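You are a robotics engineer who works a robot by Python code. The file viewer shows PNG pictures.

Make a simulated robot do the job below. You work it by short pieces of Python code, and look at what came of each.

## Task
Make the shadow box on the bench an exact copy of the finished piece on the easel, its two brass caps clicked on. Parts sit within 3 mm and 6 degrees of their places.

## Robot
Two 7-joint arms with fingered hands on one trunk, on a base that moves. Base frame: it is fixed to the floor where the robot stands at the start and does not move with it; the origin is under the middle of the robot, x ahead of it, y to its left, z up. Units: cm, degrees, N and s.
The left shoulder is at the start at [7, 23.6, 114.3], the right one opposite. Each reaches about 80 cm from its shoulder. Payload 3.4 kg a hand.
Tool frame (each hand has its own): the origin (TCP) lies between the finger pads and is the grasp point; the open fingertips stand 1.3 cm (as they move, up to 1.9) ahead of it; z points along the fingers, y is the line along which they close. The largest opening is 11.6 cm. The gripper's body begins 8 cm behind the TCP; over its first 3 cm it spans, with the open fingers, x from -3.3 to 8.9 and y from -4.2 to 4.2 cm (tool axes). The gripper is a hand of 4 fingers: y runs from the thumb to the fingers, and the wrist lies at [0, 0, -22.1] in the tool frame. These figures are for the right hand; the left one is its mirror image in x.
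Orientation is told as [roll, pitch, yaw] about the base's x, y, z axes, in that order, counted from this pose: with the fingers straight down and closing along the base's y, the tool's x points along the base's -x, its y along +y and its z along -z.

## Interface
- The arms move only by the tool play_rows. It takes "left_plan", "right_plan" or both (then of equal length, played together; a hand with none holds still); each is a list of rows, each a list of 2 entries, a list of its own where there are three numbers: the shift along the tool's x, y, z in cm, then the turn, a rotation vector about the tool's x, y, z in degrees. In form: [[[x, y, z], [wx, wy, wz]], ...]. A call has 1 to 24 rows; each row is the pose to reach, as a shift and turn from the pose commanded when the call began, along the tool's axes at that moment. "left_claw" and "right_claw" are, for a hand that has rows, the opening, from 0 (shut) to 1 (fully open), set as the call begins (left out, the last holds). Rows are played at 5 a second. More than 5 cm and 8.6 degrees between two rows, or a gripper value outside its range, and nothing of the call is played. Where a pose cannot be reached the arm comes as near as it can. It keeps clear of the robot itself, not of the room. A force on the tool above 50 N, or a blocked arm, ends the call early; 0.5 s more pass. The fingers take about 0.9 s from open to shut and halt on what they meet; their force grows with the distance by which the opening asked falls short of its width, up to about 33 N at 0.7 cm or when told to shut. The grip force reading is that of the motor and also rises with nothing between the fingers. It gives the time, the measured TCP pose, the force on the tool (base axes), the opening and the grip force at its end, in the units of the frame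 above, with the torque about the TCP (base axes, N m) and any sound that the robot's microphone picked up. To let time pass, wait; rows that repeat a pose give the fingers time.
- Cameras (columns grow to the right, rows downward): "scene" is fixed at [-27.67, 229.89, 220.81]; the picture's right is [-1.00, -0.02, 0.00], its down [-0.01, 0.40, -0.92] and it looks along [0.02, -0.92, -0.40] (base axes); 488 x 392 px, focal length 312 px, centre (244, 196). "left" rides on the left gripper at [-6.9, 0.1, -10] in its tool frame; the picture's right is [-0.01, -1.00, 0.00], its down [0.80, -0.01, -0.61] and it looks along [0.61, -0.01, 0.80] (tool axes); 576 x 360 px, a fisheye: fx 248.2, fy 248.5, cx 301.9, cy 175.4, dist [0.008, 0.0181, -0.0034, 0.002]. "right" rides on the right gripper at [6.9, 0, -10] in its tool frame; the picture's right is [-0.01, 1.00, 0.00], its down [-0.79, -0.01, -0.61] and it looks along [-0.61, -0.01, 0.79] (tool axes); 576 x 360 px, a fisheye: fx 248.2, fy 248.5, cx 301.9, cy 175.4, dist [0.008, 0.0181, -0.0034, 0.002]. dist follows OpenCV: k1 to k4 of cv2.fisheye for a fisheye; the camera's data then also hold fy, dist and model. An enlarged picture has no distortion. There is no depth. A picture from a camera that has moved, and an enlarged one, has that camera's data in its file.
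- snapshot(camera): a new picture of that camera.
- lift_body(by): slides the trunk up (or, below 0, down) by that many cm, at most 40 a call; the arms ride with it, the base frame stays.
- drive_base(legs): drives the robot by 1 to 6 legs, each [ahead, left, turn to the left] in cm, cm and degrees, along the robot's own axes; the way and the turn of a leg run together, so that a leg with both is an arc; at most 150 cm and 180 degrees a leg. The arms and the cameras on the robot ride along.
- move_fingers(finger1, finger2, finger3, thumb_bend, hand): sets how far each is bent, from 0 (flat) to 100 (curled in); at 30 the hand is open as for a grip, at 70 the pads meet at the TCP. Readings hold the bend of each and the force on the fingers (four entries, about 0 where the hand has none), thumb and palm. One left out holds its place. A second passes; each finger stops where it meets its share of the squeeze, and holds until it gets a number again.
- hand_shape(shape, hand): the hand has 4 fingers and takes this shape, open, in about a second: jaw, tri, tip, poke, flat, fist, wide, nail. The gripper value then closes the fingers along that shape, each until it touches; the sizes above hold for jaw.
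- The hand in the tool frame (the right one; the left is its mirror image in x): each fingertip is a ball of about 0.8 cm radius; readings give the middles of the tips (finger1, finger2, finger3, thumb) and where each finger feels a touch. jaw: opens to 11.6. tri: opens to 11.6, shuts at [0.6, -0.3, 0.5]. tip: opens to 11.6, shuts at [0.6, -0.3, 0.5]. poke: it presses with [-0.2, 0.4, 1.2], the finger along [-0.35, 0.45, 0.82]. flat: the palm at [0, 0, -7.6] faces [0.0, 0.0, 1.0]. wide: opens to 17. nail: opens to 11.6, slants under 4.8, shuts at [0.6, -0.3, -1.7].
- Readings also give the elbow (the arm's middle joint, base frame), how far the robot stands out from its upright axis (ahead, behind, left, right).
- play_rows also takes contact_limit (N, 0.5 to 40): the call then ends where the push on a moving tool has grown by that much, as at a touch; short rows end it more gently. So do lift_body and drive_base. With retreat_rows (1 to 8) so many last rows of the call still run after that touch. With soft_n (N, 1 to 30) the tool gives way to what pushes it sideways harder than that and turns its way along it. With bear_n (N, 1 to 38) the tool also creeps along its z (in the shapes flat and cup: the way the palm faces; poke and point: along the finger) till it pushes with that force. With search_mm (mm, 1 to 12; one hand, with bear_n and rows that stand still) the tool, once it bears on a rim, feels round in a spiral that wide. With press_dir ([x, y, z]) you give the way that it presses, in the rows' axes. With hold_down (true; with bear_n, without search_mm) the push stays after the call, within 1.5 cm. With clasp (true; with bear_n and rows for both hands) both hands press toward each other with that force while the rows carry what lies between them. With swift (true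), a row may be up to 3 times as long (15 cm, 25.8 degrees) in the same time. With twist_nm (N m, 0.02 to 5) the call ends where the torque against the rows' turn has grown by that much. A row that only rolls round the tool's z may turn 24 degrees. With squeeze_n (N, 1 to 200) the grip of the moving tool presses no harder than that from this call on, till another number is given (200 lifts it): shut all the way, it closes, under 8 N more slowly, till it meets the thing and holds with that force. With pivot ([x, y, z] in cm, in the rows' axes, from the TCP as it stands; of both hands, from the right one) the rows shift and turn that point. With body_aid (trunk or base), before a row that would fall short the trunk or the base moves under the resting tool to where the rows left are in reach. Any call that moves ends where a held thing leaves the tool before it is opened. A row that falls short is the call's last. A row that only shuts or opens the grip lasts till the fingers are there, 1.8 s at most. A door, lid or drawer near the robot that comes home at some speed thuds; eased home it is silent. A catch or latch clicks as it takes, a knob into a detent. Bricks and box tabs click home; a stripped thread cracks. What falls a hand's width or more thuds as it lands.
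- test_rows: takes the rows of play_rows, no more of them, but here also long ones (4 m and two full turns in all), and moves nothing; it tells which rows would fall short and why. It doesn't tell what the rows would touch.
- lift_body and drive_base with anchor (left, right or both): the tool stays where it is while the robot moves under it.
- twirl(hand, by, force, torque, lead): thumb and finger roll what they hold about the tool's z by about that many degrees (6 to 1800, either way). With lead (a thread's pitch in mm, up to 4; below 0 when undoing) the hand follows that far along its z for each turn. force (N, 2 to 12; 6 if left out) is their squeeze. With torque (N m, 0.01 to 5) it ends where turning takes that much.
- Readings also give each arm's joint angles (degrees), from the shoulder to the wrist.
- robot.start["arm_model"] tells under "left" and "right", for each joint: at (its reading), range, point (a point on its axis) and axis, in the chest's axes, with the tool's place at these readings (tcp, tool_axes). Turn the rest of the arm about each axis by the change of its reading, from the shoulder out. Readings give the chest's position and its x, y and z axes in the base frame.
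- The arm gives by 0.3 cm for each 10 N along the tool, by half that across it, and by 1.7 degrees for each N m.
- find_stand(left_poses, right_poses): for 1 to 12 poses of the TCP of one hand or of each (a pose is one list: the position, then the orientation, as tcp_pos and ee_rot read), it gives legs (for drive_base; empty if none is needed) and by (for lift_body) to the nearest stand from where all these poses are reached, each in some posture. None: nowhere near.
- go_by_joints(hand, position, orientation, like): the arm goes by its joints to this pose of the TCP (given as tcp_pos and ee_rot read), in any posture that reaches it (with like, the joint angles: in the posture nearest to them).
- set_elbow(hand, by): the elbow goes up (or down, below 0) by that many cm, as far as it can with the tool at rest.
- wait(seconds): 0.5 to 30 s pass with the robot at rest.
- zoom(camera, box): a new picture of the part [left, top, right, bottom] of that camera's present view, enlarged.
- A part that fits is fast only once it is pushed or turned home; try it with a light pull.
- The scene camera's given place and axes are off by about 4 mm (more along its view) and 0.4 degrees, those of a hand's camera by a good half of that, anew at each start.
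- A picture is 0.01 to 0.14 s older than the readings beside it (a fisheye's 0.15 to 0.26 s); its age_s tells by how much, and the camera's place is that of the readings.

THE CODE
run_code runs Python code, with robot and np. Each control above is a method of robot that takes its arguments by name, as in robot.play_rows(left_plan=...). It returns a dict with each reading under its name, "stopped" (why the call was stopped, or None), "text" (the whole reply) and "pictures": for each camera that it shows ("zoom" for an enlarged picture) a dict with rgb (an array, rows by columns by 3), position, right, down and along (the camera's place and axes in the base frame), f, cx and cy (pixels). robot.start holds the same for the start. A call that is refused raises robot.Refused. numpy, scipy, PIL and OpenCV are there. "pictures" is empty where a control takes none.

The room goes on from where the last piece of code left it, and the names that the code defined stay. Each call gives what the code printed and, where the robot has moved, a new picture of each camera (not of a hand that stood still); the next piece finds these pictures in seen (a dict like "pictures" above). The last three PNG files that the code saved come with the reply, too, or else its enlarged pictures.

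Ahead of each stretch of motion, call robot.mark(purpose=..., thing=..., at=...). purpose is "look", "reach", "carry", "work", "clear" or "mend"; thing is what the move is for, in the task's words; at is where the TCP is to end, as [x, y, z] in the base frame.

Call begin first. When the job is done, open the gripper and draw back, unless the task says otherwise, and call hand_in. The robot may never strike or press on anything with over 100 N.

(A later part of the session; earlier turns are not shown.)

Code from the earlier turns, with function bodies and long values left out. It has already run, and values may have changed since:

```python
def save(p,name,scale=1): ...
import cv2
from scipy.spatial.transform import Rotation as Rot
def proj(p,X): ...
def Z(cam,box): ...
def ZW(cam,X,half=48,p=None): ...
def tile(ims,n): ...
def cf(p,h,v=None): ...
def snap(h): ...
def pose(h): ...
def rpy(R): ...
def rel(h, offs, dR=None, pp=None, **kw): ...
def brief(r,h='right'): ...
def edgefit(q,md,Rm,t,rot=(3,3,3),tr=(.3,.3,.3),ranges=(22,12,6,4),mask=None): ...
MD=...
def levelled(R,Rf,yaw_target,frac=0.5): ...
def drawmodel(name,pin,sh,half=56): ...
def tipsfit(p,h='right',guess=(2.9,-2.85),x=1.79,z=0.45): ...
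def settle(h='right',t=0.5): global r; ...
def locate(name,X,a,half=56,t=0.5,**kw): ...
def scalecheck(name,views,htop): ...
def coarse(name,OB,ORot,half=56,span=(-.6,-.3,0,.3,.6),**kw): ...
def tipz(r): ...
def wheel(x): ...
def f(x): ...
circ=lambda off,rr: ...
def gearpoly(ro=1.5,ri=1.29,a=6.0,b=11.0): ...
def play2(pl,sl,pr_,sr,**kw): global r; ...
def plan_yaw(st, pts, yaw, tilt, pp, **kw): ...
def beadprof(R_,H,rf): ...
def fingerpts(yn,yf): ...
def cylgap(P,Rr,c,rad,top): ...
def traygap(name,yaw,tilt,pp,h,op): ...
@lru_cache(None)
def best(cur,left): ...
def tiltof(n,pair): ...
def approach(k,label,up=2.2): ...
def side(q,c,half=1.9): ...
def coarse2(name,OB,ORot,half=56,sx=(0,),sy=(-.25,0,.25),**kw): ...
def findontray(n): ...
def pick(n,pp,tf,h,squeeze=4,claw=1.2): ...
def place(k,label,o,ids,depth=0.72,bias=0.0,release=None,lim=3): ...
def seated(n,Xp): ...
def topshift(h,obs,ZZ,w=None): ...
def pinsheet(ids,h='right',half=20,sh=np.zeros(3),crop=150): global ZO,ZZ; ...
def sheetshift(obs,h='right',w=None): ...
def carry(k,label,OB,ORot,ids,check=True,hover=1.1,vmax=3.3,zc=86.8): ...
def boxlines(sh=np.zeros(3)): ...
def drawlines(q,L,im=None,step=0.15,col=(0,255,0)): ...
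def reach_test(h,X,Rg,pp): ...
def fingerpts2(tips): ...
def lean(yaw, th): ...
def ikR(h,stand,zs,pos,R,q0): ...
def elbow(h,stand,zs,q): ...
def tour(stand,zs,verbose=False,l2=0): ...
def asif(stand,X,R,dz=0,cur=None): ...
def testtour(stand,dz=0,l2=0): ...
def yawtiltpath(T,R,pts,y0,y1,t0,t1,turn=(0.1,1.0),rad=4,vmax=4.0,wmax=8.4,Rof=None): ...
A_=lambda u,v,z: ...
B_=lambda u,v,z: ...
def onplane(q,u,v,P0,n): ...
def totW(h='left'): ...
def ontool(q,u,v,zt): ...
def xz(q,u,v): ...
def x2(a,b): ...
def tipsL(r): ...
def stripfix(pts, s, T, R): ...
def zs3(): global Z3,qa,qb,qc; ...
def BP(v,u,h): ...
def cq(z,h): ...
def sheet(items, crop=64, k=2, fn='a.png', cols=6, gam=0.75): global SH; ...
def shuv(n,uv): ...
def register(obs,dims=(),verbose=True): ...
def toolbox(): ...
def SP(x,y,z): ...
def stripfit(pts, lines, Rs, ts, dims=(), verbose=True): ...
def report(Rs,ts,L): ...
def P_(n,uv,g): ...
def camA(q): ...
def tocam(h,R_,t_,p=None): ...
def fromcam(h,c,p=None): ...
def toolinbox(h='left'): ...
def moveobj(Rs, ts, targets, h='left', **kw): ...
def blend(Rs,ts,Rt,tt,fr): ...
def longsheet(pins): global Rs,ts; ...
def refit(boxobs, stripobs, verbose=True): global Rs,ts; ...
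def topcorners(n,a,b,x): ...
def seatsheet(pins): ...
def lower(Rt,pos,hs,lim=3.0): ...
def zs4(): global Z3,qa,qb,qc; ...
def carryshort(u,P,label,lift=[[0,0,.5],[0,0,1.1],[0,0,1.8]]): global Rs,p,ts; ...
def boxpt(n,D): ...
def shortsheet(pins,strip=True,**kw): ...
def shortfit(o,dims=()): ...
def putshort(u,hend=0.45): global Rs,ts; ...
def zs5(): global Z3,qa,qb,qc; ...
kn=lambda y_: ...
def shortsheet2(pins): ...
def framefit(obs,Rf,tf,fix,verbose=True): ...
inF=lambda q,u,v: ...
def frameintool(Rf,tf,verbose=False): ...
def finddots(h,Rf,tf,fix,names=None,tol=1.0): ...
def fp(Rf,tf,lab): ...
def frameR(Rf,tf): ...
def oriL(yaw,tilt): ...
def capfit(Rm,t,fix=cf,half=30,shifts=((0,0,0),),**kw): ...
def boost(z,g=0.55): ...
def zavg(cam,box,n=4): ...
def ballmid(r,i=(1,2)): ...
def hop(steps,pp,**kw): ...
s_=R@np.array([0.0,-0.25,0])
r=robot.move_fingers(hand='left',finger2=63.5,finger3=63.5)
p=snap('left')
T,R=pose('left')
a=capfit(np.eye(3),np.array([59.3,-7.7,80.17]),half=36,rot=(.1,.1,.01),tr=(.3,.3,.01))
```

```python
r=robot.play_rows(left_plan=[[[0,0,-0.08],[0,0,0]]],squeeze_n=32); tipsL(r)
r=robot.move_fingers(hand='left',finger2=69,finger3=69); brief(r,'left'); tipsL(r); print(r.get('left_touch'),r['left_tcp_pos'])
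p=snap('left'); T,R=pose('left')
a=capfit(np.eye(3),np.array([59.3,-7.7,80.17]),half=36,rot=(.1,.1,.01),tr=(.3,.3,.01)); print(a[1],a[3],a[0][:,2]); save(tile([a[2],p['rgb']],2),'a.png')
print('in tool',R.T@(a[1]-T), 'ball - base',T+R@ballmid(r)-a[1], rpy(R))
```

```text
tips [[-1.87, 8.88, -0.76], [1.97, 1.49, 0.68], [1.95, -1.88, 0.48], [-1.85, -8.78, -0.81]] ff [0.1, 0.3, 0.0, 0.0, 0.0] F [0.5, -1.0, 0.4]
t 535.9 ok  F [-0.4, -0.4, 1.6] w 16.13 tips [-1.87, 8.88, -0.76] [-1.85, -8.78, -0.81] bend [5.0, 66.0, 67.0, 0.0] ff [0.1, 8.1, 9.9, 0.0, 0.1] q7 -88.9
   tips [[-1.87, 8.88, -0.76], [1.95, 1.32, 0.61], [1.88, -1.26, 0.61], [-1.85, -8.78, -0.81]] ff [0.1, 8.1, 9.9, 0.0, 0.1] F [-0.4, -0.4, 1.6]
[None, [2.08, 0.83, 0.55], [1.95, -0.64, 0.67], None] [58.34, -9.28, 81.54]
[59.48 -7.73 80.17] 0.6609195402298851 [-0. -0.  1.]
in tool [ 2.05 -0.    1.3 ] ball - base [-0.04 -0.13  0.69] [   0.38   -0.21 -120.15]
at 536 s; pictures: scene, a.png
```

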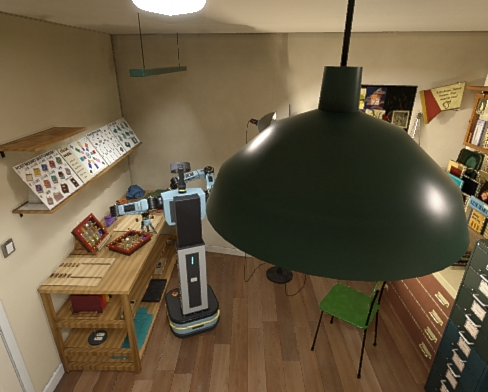

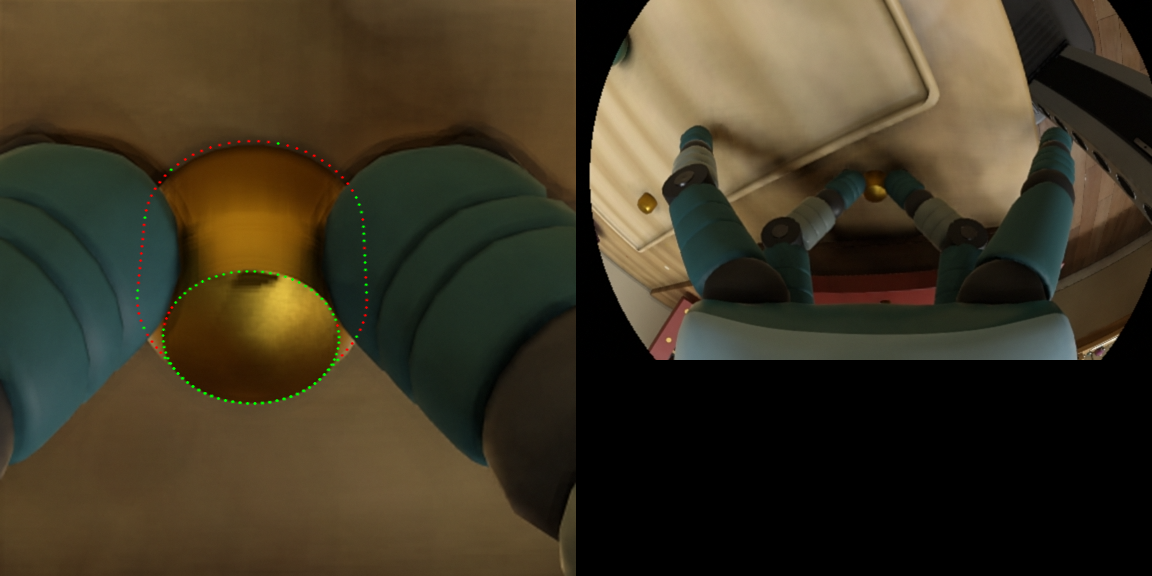

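```python
CAPt=R.T@(a[1]-T); CAPR=R.T@a[0]
def inhandcap(name=None,half=36):
    p=snap('left'); T,R=pose('left')
    a=capfit(R@CAPR,T+R@CAPt,half=half,rot=(.15,.15,.01),tr=(.3,.3,.3)); print('cap in tool',R.T@(a[1]-T),'axis',a[0][:,2],round(a[3],2))
    if name: save(tile([a[2],p['rgb']],2),name)
    return a
robot.mark(purpose='carry',thing='first brass cap',at=[float(x) for x in (BP(0,-12.99,4.4)-R@CAPt)])
r=rel('left',[[0,0,0.35],[0,0,0.8]]); tipsL(r); print(r.get('left_touch'),r['t'])
z0=Z('left',[270,150,330,210])
r=robot.wait(seconds=2.0); tipsL(r); print(r.get('left_touch'),r['t'])
z1=Z('left',[270,150,330,210])
a=inhandcap(); save(tile([z0['rgb'],z1['rgb'],a[2]],3),'a.png')
```

```text
tips [[-1.87, 8.88, -0.76], [1.95, 1.32, 0.61], [1.88, -1.26, 0.61], [-1.85, -8.78, -0.81]] ff [0.0, 7.7, 7.9, 0.0, 0.0] F [0.0, 0.2, -0.4]
[None, [2.18, 0.72, 0.76], [2.05, -0.73, 0.67], None] 536.7
   tips [[-1.87, 8.88, -0.76], [1.95, 1.32, 0.61], [1.88, -1.26, 0.61], [-1.85, -8.78, -0.81]] ff [0.0, 7.7, 7.9, 0.0, 0.0] F [-0.6, -0.7, 0.3]
[None, [2.13, 0.81, 0.69], [2.08, -0.69, 0.6], None] 538.7
cap in tool [2.24 0.01 1.47] axis [-0. -0.  1.] 0.71
at 539 s; pictures: scene, left, a.png
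```

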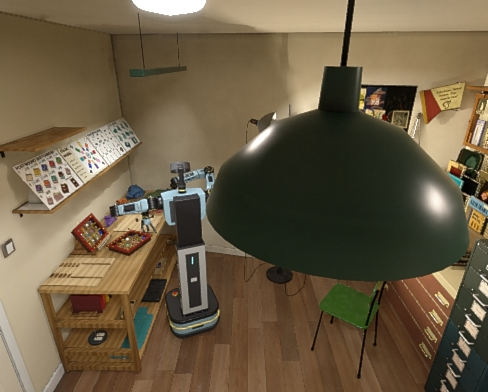

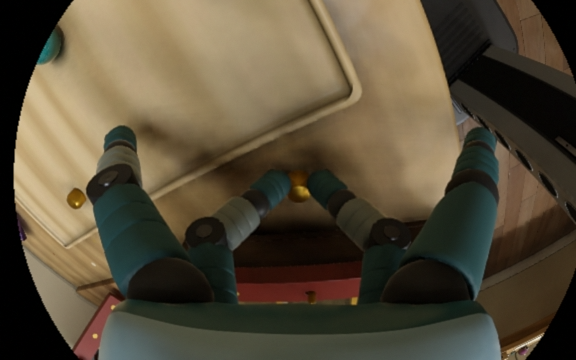

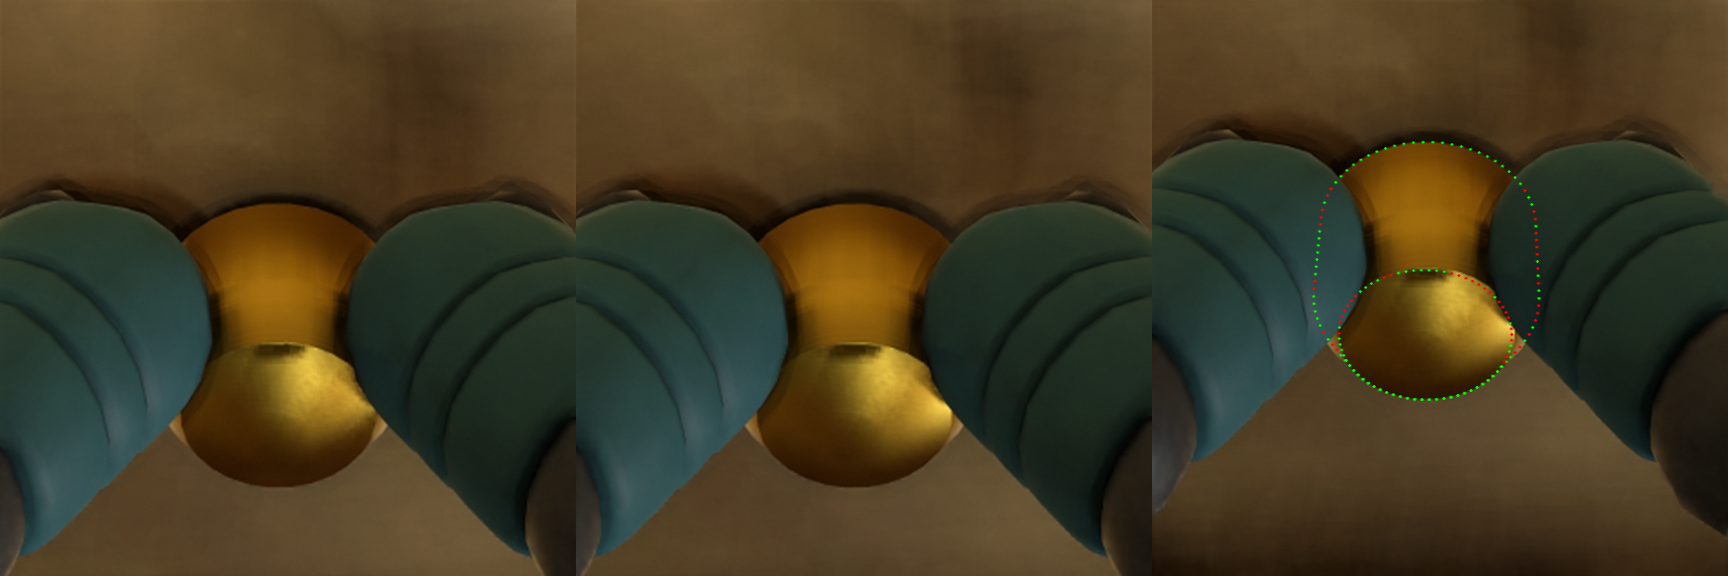

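```python
robot.mark(purpose='mend',thing='first brass cap',at=[float(x) for x in pose('left')[0]-[0,0,0.8]])
r=rel('left',[[0,0,-0.5],[0,0,-0.8]]); tipsL(r)
r=robot.move_fingers(hand='left',finger2=64,finger3=64); tipsL(r); print(r.get('left_touch'))
r=robot.play_rows(left_plan=[[[0.33,0,0],[0,0,0]]]*2); tipsL(r); print(r.get('left_touch'))
def capvsballs(r,zb=1.45,name='a.png'):
    p=snap('left'); T,R=pose('left'); bm=ballmid(r)
    t0=T+R@np.array([bm[0],bm[1],zb])
    a=capfit(np.eye(3),t0,half=34,shifts=[R@np.array(s) for s in ((0,0,0),(0.25,0,0),(-0.25,0,0))],rot=(.02,.02,.01),tr=(.3,.3,.005))
    q=cf(ZW('left',t0+[0,0,0.6],34,p),'left'); im=q['rgb'].copy()
    for k in (1,2):
        X=T+R@np.array(r['left_fingertips'][k]); d=np.linalg.norm(X-q['position']); u,v=proj(q,X)[0]
        cv2.circle(im,(int(u),int(v)),int(0.8*q['f']/d),(255,255,0),1,cv2.LINE_AA)
    print('cap in tool',R.T@(a[1]-T),'balls',bm,round(a[3],2)); save(tile([a[2],im],2),name); return a
a=capvsballs(r)
```

```text
tips [[-1.87, 8.88, -0.76], [1.95, 1.32, 0.61], [1.88, -1.26, 0.61], [-1.85, -8.78, -0.81]] ff [0.0, 7.7, 7.8, 0.0, 0.0] F [-0.8, -0.2, -0.6]
   tips [[-1.87, 8.88, -0.76], [1.9, 1.7, 0.46], [1.93, -1.76, 0.51], [-1.85, -8.78, -0.81]] ff [0.0, 0.0, 0.0, 0.1, 0.0] F [-0.1, 0.7, -0.4]
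None
   tips [[-1.87, 8.88, -0.76], [1.9, 1.7, 0.46], [1.93, -1.76, 0.51], [-1.85, -8.78, -0.81]] ff [0.1, 0.0, 0.0, 0.1, 0.0] F [-0.2, 0.1, 0.5]
None
cap in tool [ 2.04 -0.08  1.45] balls [ 1.92 -0.03  0.48] 0.73
at 541 s; pictures: scene, left, a.png
```

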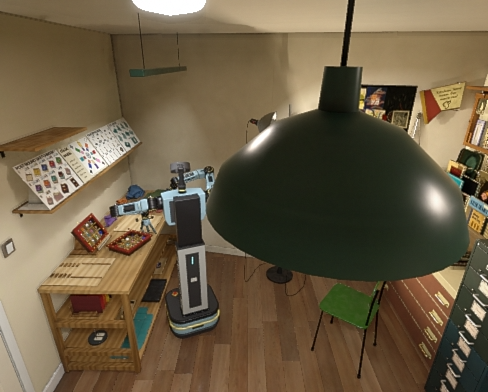

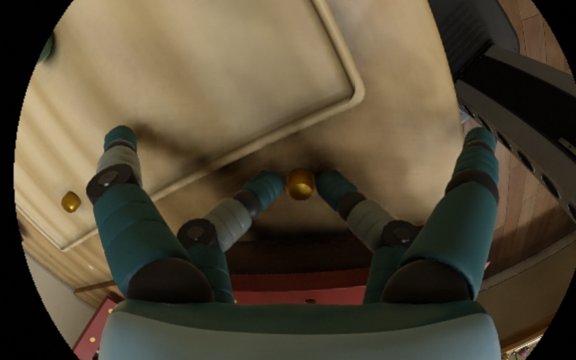

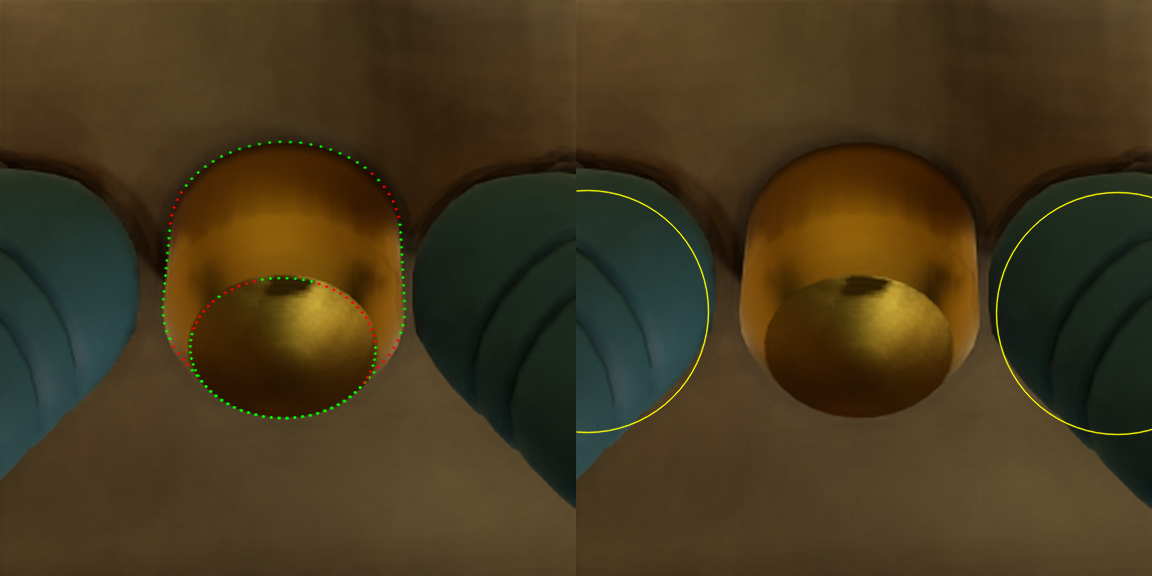

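```python
r=robot.play_rows(left_plan=[[[0.18,-0.04,0.05],[0,0,0]]]*2); tipsL(r); print(r.get('left_touch'))
a=capvsballs(r,name='b.png')
r=robot.move_fingers(hand='left',finger2=68,finger3=68); tipsL(r); print(r.get('left_touch'))
a=capvsballs(r)
```

```text
tips [[-1.87, 8.88, -0.76], [1.9, 1.7, 0.46], [1.93, -1.76, 0.51], [-1.85, -8.78, -0.81]] ff [0.1, 0.0, 0.1, 0.0, 0.0] F [0.0, 0.3, 0.5]
None
cap in tool [ 1.77 -0.11  1.45] balls [ 1.92 -0.03  0.48] 0.61
   tips [[-1.87, 8.88, -0.76], [1.93, 1.28, 0.58], [1.86, -1.32, 0.63], [-1.85, -8.78, -0.81]] ff [0.0, 8.9, 9.1, 0.1, 0.0] F [0.2, -0.1, 2.7]
[None, [1.76, 0.8, 0.72], [1.83, -0.8, 0.66], None]
cap in tool [ 1.64 -0.04  1.45] balls [ 1.9  -0.02  0.6 ] 0.69
at 543 s; pictures: scene, b.png, a.png
```

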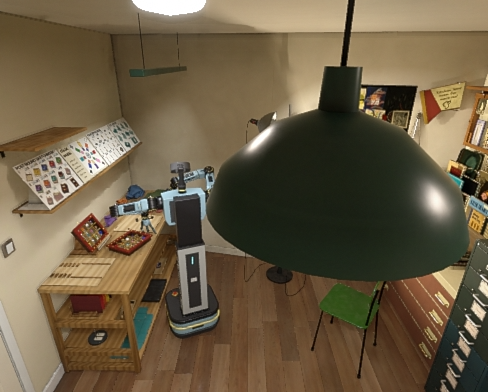

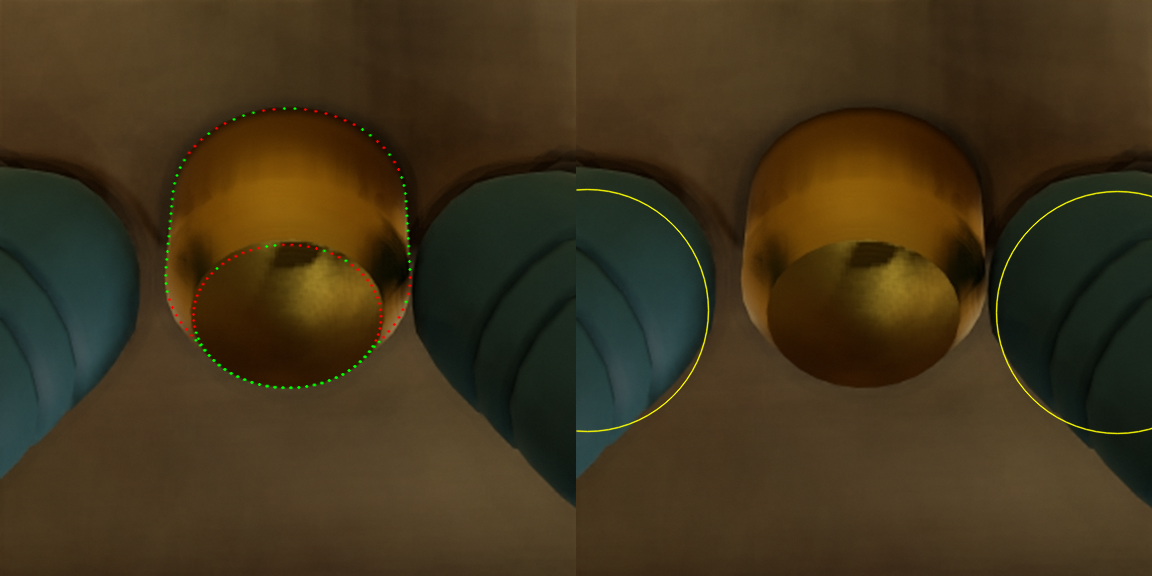

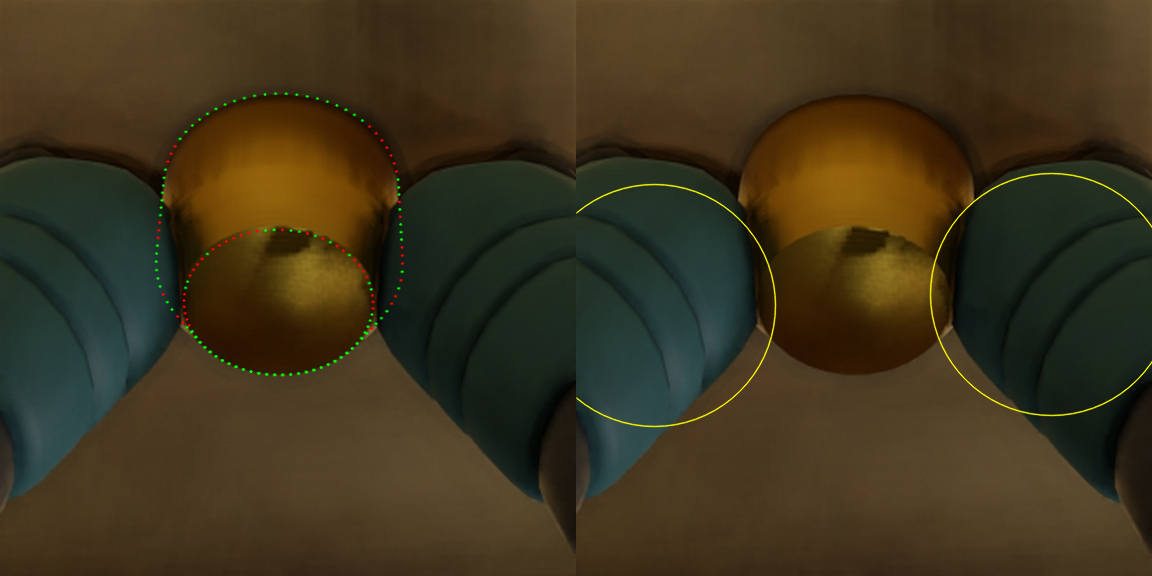

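```python
robot.mark(purpose='carry',thing='first brass cap',at=[float(x) for x in (BP(0,-12.99,4.4)-R@CAPt)])
r=rel('left',[[0,0,0.4],[0,0,1.0]]); tipsL(r); print(r.get('left_touch'),r['t'])
a=capvsballs(r)
```

```text
tips [[-1.87, 8.88, -0.76], [1.93, 1.28, 0.58], [1.86, -1.32, 0.63], [-1.85, -8.78, -0.81]] ff [0.0, 7.1, 7.9, 0.0, 0.1] F [0.1, -0.1, -0.5]
[None, [1.72, 0.88, 0.8], [1.92, -0.76, 0.68], None] 544.0
cap in tool [ 1.53 -0.    1.45] balls [ 1.9  -0.02  0.6 ] 0.59
at 544 s; pictures: scene, left, a.png
```

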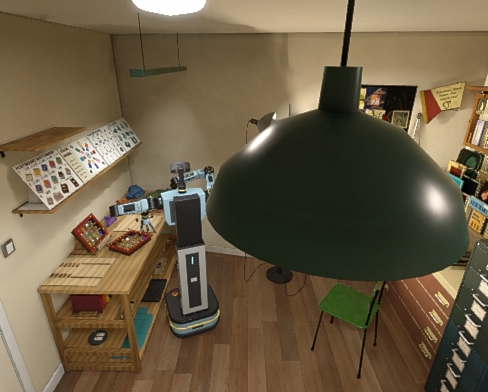

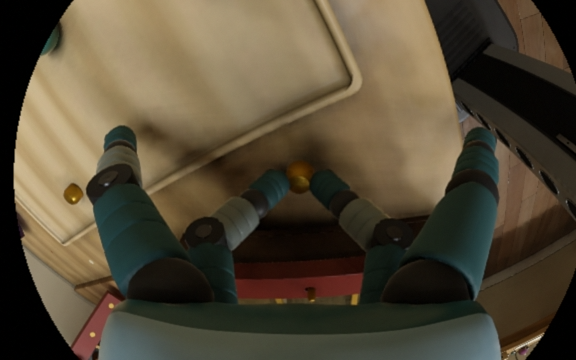

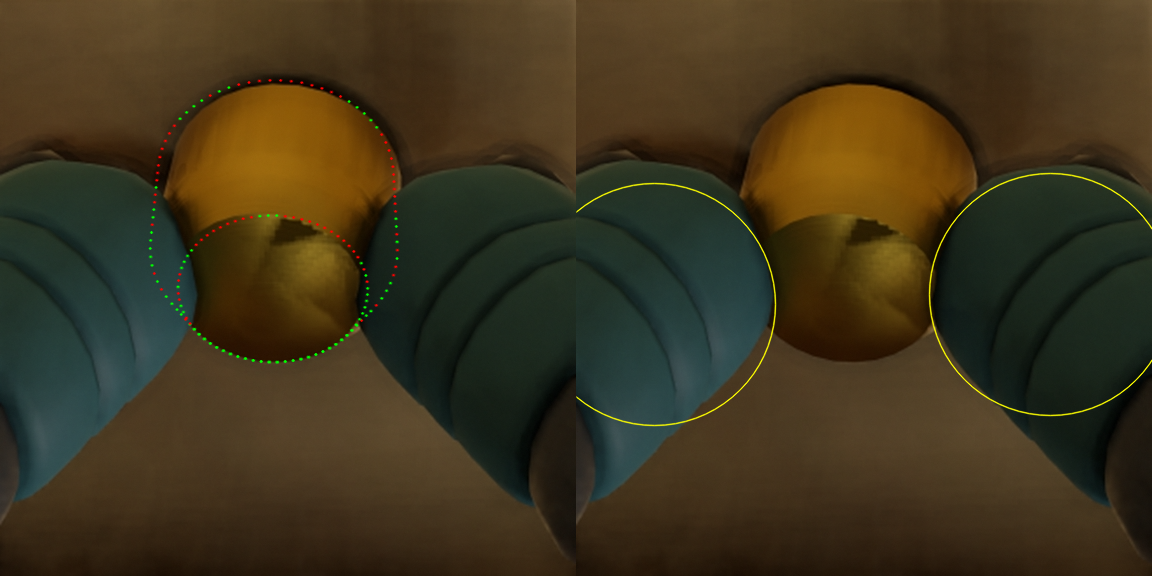

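```python
z0=zavg('left',[270,145,330,205],2)
r=robot.wait(seconds=1.0); tipsL(r); print(r.get('left_touch'),r['t'])
z1=zavg('left',[270,145,330,205],2)
g=lambda z: cv2.cvtColor(z['rgb'],cv2.COLOR_RGB2GRAY).astype(np.float32)[100:450,180:400]
print(cv2.phaseCorrelate(g(z0),g(z1)))
p=snap('left'); T,R=pose('left')
best=None
for tx in (-5,0,5):
  for ty in (-5,0,5):
    Rm=R@Rot.from_euler('xy',[tx,ty],degrees=True).as_matrix()@np.diag([1,-1,-1.])
    b=edgefit(cf(z1,'left'),MD['cap'],Rm,T+R@np.array([1.62,0,1.55]),rot=(3,3,.01),tr=(.3,.3,.1),ranges=(16,8,5,3))
    if best is None or b[3]>best[3]: best=b
    print(tx,ty,np.round(R.T@b[0][:,2],3),R.T@(b[1]-T),round(b[3],2))
save(tile([boost(z1,0.7),best[2]],2),'a.png')
```

```text
tips [[-1.87, 8.88, -0.76], [1.93, 1.28, 0.58], [1.86, -1.32, 0.63], [-1.85, -8.78, -0.81]] ff [0.0, 7.1, 7.8, 0.0, 0.1] F [0.1, 0.4, -0.1]
[None, [1.81, 0.81, 0.83], [1.84, -0.8, 0.7], None] 545.0
((0.36291041647554323, 0.06867885855618283), 0.9859778529037664)
-5 -5 [-0.03  0.09 -1.  ] [ 1.66 -0.07  1.56] 0.76
-5 0 [-0.03  0.09 -0.99] [ 1.66 -0.07  1.56] 0.81
-5 5 [-0.03  0.09 -0.99] [ 1.66 -0.08  1.56] 0.83
0 -5 [-0.03  0.09 -0.99] [ 1.66 -0.08  1.56] 0.83
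0 0 [-0.03  0.09 -0.99] [ 1.66 -0.08  1.56] 0.8
0 5 [-0.03  0.09 -0.99] [ 1.66 -0.08  1.57] 0.83
5 -5 [-0.03  0.09 -0.99] [ 1.66 -0.08  1.57] 0.82
5 0 [-0.03  0.09 -0.99] [ 1.66 -0.08  1.56] 0.8
5 5 [-0.03  0.09 -0.99] [ 1.66 -0.08  1.56] 0.82
at 545 s; pictures: scene, a.png
```

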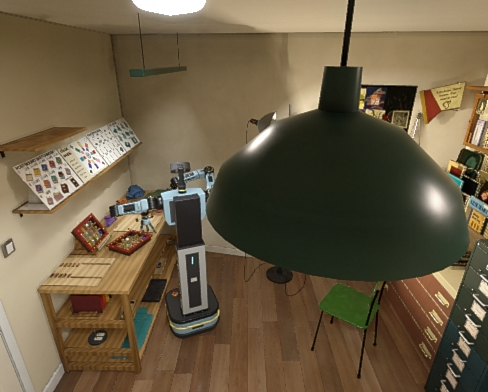

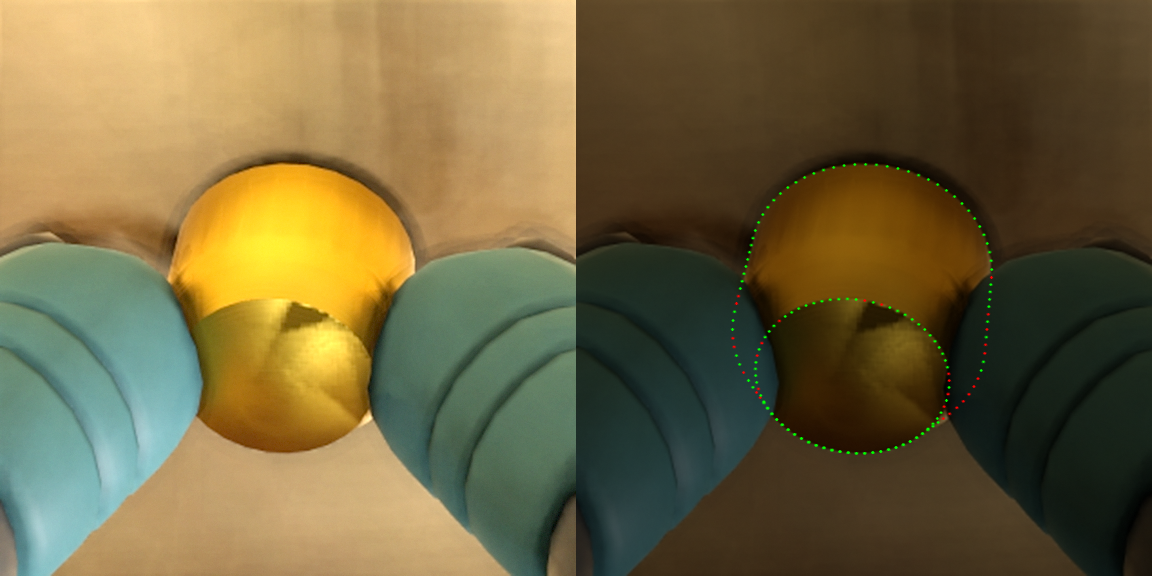

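```python
robot.mark(purpose='mend',thing='first brass cap',at=[float(x) for x in pose('left')[0]-[0,0,1.0]])
r=rel('left',[[0,0,-0.6],[0,0,-0.92]]); tipsL(r)
r=robot.move_fingers(hand='left',finger2=63.5,finger3=63.5); tipsL(r); print(r.get('left_touch'))
r=robot.play_rows(left_plan=[[[-0.27,-0.04,0.08],[0,0,0]]]*2,squeeze_n=36); tipsL(r); print(r.get('left_touch'))
a=capvsballs(r)
```

```text
tips [[-1.87, 8.88, -0.76], [1.93, 1.28, 0.58], [1.86, -1.32, 0.63], [-1.85, -8.78, -0.81]] ff [0.0, 9.7, 9.5, 0.0, 0.0] F [-0.7, 0.2, 2.8]
   tips [[-1.87, 8.88, -0.76], [1.84, 1.94, 0.5], [1.98, -2.06, 0.48], [-1.85, -8.78, -0.81]] ff [0.1, 0.1, 0.0, 0.0, 0.0] F [-0.2, 0.0, -0.1]
None
   tips [[-1.87, 8.88, -0.76], [1.9, 1.76, 0.54], [1.84, -1.89, 0.55], [-1.85, -8.78, -0.81]] ff [0.0, 0.0, 0.1, 0.0, 0.0] F [0.8, 0.5, -0.9]
None
cap in tool [ 1.74 -0.02  1.45] balls [ 1.87 -0.06  0.55] 0.67
at 547 s; pictures: scene, left, a.png
```

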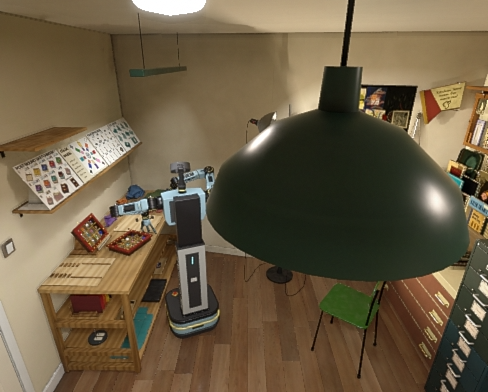

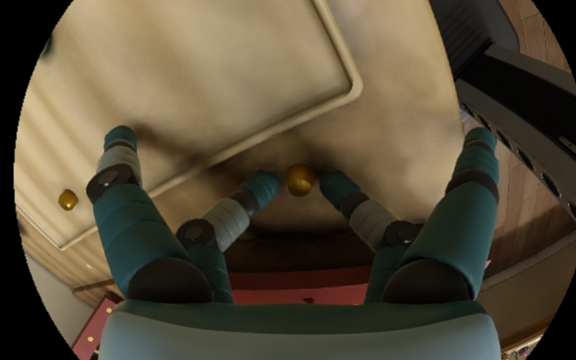

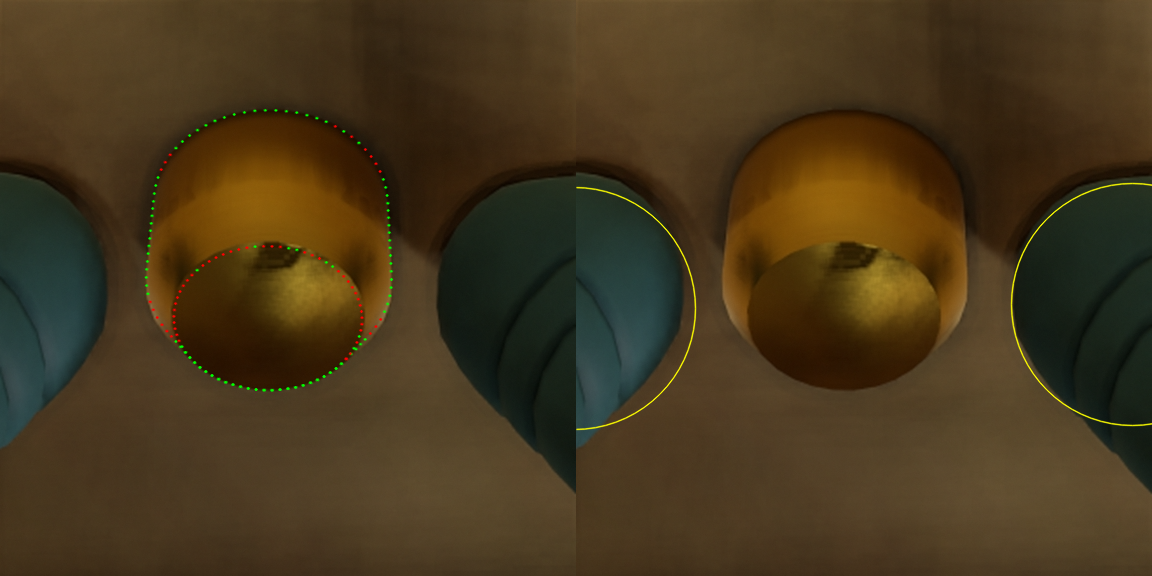

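```python
r=robot.play_rows(left_plan=[[[0,0,0],[0,0,0]]]*6,bear_n=4); tipsL(r); print(r.get('left_touch'))
a=capvsballs(r)
```

```text
tips [[-1.87, 8.88, -0.76], [1.86, 1.91, 0.53], [1.92, -1.78, 0.58], [-1.85, -8.78, -0.81]] ff [0.1, 0.0, 6.5, 0.0, 0.0] F [-0.9, 1.1, 6.9]
[None, None, [1.84, -1.86, 1.5], None]
cap in tool [1.99 0.03 1.45] balls [1.89 0.06 0.55] 0.57
at 549 s; pictures: scene, a.png
```

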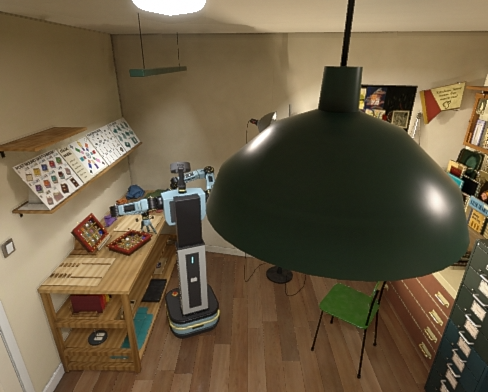

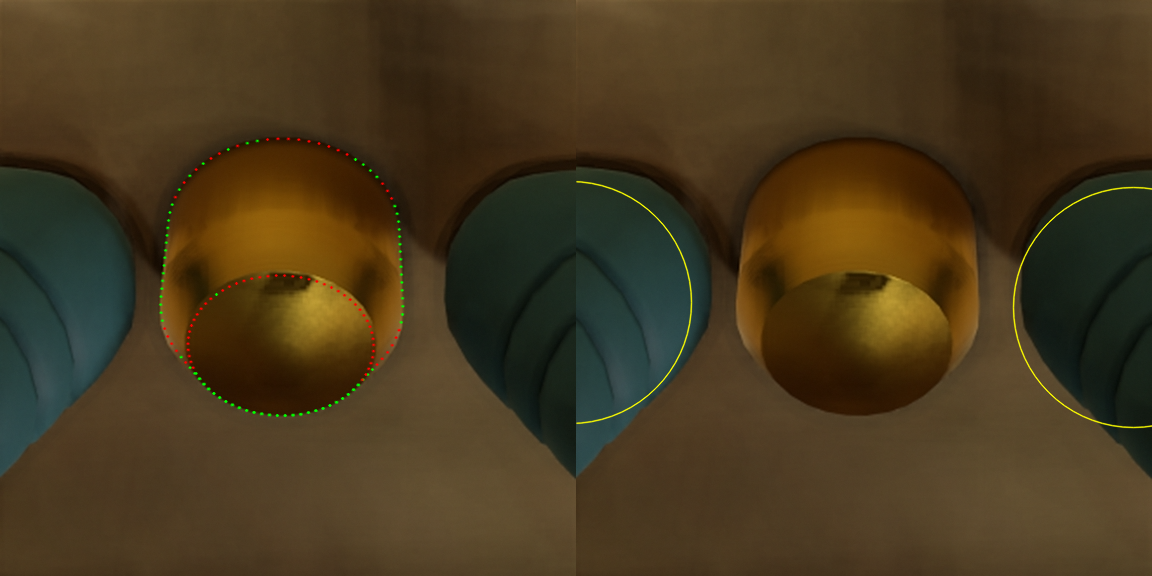

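```python
r=robot.play_rows(left_plan=[[[0.05,0,-0.03],[0,0,0]]],squeeze_n=38); tipsL(r); print(r.get('left_touch'))
r=robot.move_fingers(hand='left',finger2=68,finger3=68); tipsL(r); print(r.get('left_touch'))
a=capvsballs(r)
```

```text
tips [[-1.87, 8.88, -0.76], [1.83, 1.81, 0.52], [1.98, -1.89, 0.42], [-1.85, -8.78, -0.81]] ff [0.0, 5.7, 0.1, 0.0, 0.1] F [1.2, 0.9, 5.6]
[None, [1.89, 1.95, 1.4], None, None]
   tips [[-1.87, 8.88, -0.76], [1.9, 1.49, 0.71], [1.86, -1.02, 0.51], [-1.85, -8.78, -0.81]] ff [0.1, 15.5, 6.9, 0.1, 0.1] F [0.6, 0.7, 8.4]
[None, [1.89, 1.25, 1.07], [1.93, -0.65, 0.67], None]
cap in tool [2.02 0.1  1.45] balls [1.88 0.23 0.61] 0.7
at 551 s; pictures: scene, a.png
```

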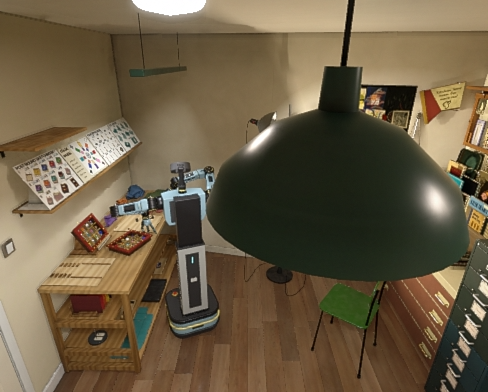

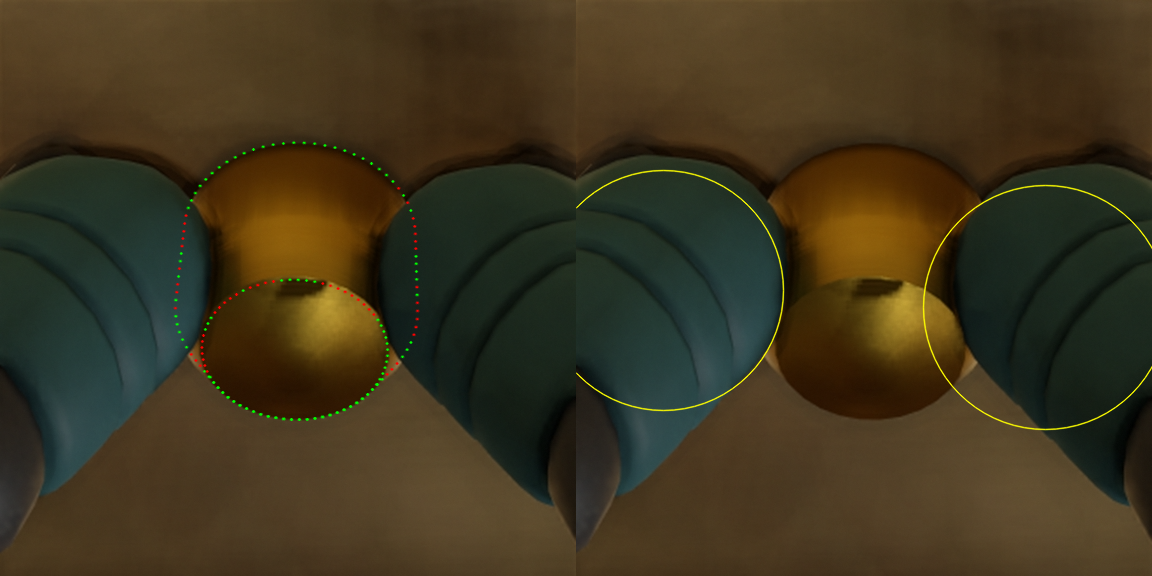

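```python
robot.mark(purpose='carry',thing='first brass cap',at=[float(x) for x in (BP(0,-12.99,4.4)-R@CAPt)])
r=rel('left',[[0,0,0.4],[0,0,1.2]]); tipsL(r); print(r.get('left_touch'),r['t'])
def held(name='a.png',t0=(1.95,0,1.45),box=[270,148,330,208]):
    z1=zavg('left',box,2); p=snap('left'); T,R=pose('left'); best=None
    for tx,ty,dx in ((0,0,0),(4,0,0.15),(-4,0,-0.15),(0,4,0),(0,-4,0)):
        Rm=R@Rot.from_euler('xy',[tx,ty],degrees=True).as_matrix()@np.diag([1,-1,-1.])
        b=edgefit(cf(z1,'left'),MD['cap'],Rm,T+R@(np.array(t0)+[dx,0,0]),rot=(3,3,.01),tr=(.3,.3,.1),ranges=(24,16,8,5,3))
        if best is None or b[3]>best[3]: best=b
    print('axis',np.round(R.T@best[0][:,2],3),'base',R.T@(best[1]-T),round(best[3],2))
    if name: save(tile([boost(z1,0.7),best[2]],2),name)
    return R.T@best[0],R.T@(best[1]-T),z1
CAPR,CAPt,zA=held()
```

```text
tips [[-1.87, 8.88, -0.76], [1.9, 1.49, 0.71], [1.81, -1.08, 0.41], [-1.85, -8.78, -0.81]] ff [0.1, 8.1, 6.4, 0.1, 0.0] F [-1.4, 0.8, 3.2]
[None, [1.83, 1.12, 0.87], [2.04, -0.53, 0.45], None] 551.9
axis [-0.04  0.17 -0.98] base [ 2.05 -0.01  1.32] 0.83
at 552 s; pictures: scene, a.png
```

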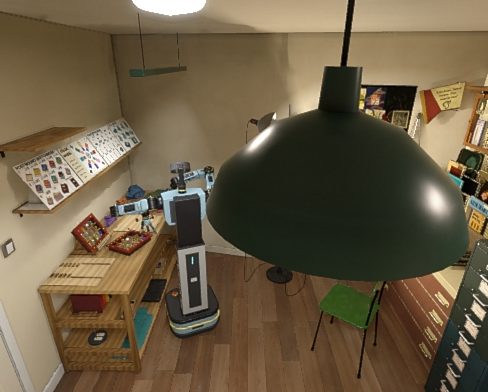

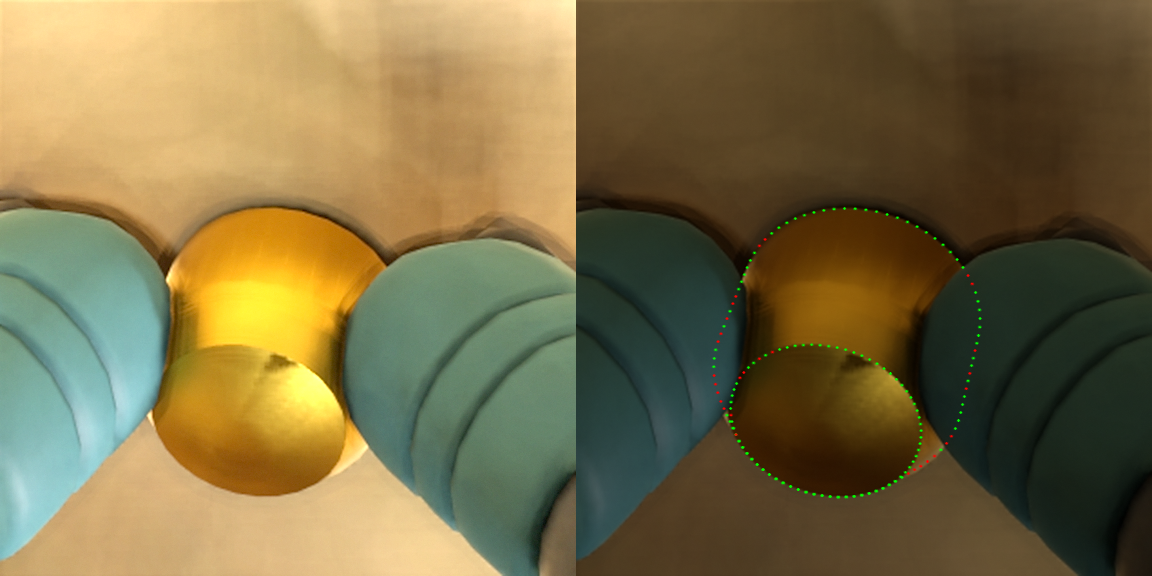

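```python
print(r['left_tcp_pos'],r['stopped'])
r=robot.wait(seconds=0.7); tipsL(r); print(r.get('left_touch'),r['left_tcp_pos'],r['left_mean force'],r['left_bend'])
CAPR,CAPt,zA=held()
```

```text
[58.41, -9.21, 81.62] stopped in row 2 (left hand): the held thing left the tool; the commanded pose is now the measured one
   tips [[-1.87, 8.88, -0.76], [1.9, 1.49, 0.71], [1.89, -1.18, 0.61], [-1.85, -8.78, -0.81]] ff [0.0, 5.7, 3.1, 0.1, 0.0] F [0.7, -0.7, 2.4]
[None, [1.91, 1.26, 1.16], [1.99, -0.7, 0.61], None] [58.22, -9.19, 81.55] [-0.3, 0.8, 3.06] [5.0, 65.0, 67.0, 0.0]
axis [-0.03  0.01 -1.  ] base [2.02 0.16 1.45] 0.83
at 553 s; pictures: scene, a.png
```

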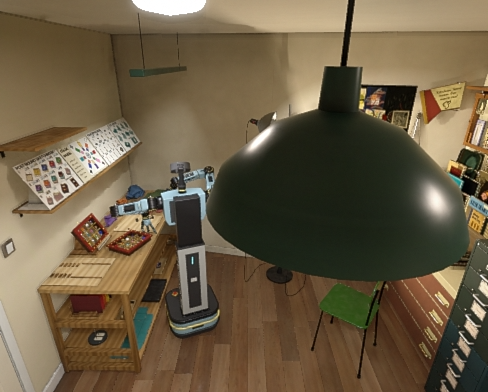

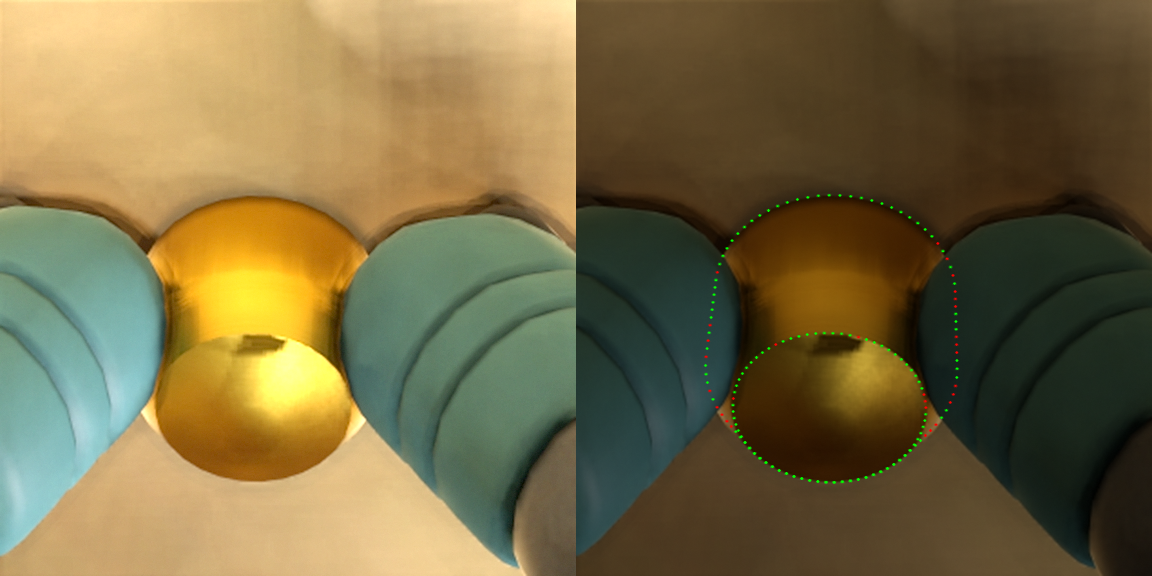

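```python
r=robot.play_rows(left_plan=[[[0,0,-0.1],[0,0,0]]],squeeze_n=34); tipsL(r); print(r.get('left_touch'),r['stopped'])
r=robot.move_fingers(hand='left',finger2=69,finger3=69); tipsL(r); print(r.get('left_touch'),r['left_bend'])
CAPR,CAPt,zA=held()
```

```text
tips [[-1.87, 8.88, -0.76], [1.84, 1.33, 0.76], [1.89, -1.18, 0.61], [-1.85, -8.78, -0.81]] ff [0.1, 8.1, 6.9, 0.0, 0.0] F [-0.6, -0.2, 2.3]
[None, [1.97, 0.97, 0.98], [2.04, -0.74, 0.7], None] None
   tips [[-1.87, 8.88, -0.76], [1.93, 1.82, 0.72], [1.9, -0.72, 0.21], [-1.85, -8.78, -0.81]] ff [0.0, 3.8, 4.9, 0.0, 0.1] F [-0.9, 0.2, 0.5]
[None, [1.95, 1.22, 0.8], [1.99, -0.34, 0.44], None] [5.0, 62.0, 70.0, 0.0]
axis [-0.03  0.22 -0.97] base [2.08 0.04 1.32] 0.82
at 554 s; pictures: scene, a.png
```

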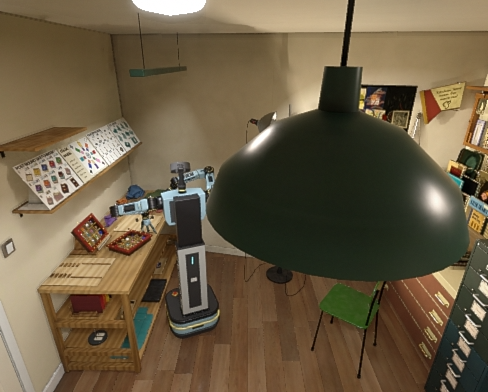

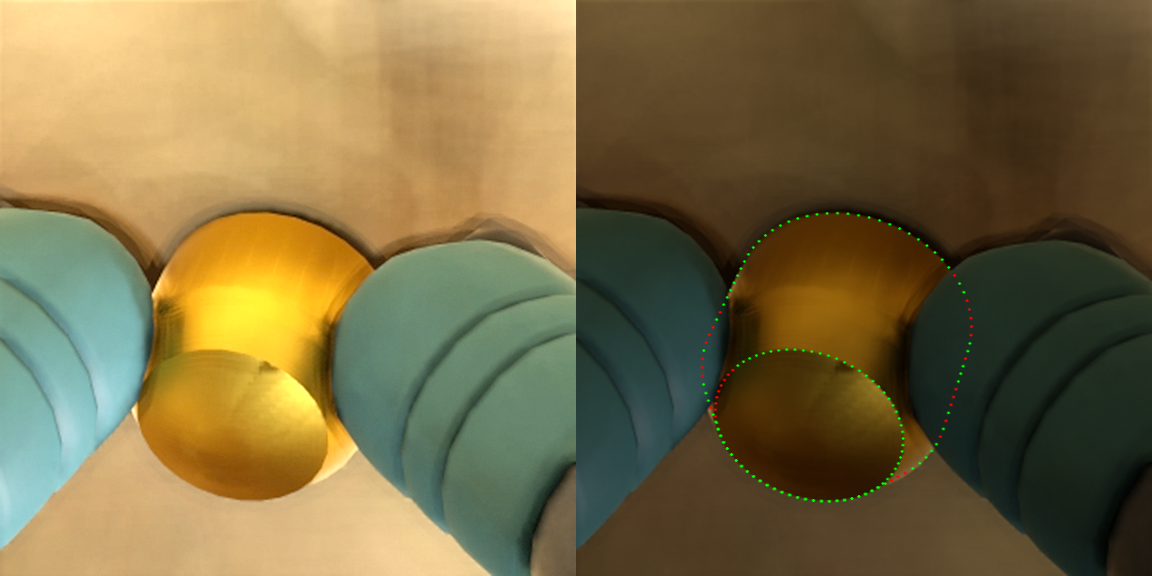

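```python
robot.mark(purpose='mend',thing='first brass cap',at=[float(x) for x in pose('left')[0]])
r=robot.move_fingers(hand='left',finger2=63,finger3=63); tipsL(r); print(r.get('left_touch'),r['left_bend'],r['left_tcp_pos'])
a=capvsballs(r)
CAPR,CAPt,zA=held('b.png')
```

```text
tips [[-1.87, 8.88, -0.76], [1.85, 1.93, 0.36], [2.0, -1.9, 0.37], [-1.85, -8.78, -0.81]] ff [0.1, 0.0, 0.0, 0.0, 0.0] F [0.2, 0.8, -0.5]
None [5.0, 63.0, 63.0, 0.0] [58.45, -9.1, 81.59]
cap in tool [2.   0.25 1.46] balls [1.93 0.02 0.36] 0.74
axis [-0.03  0.01 -1.  ] base [2.05 0.26 1.49] 0.86
at 555 s; pictures: scene, a.png, b.png
```

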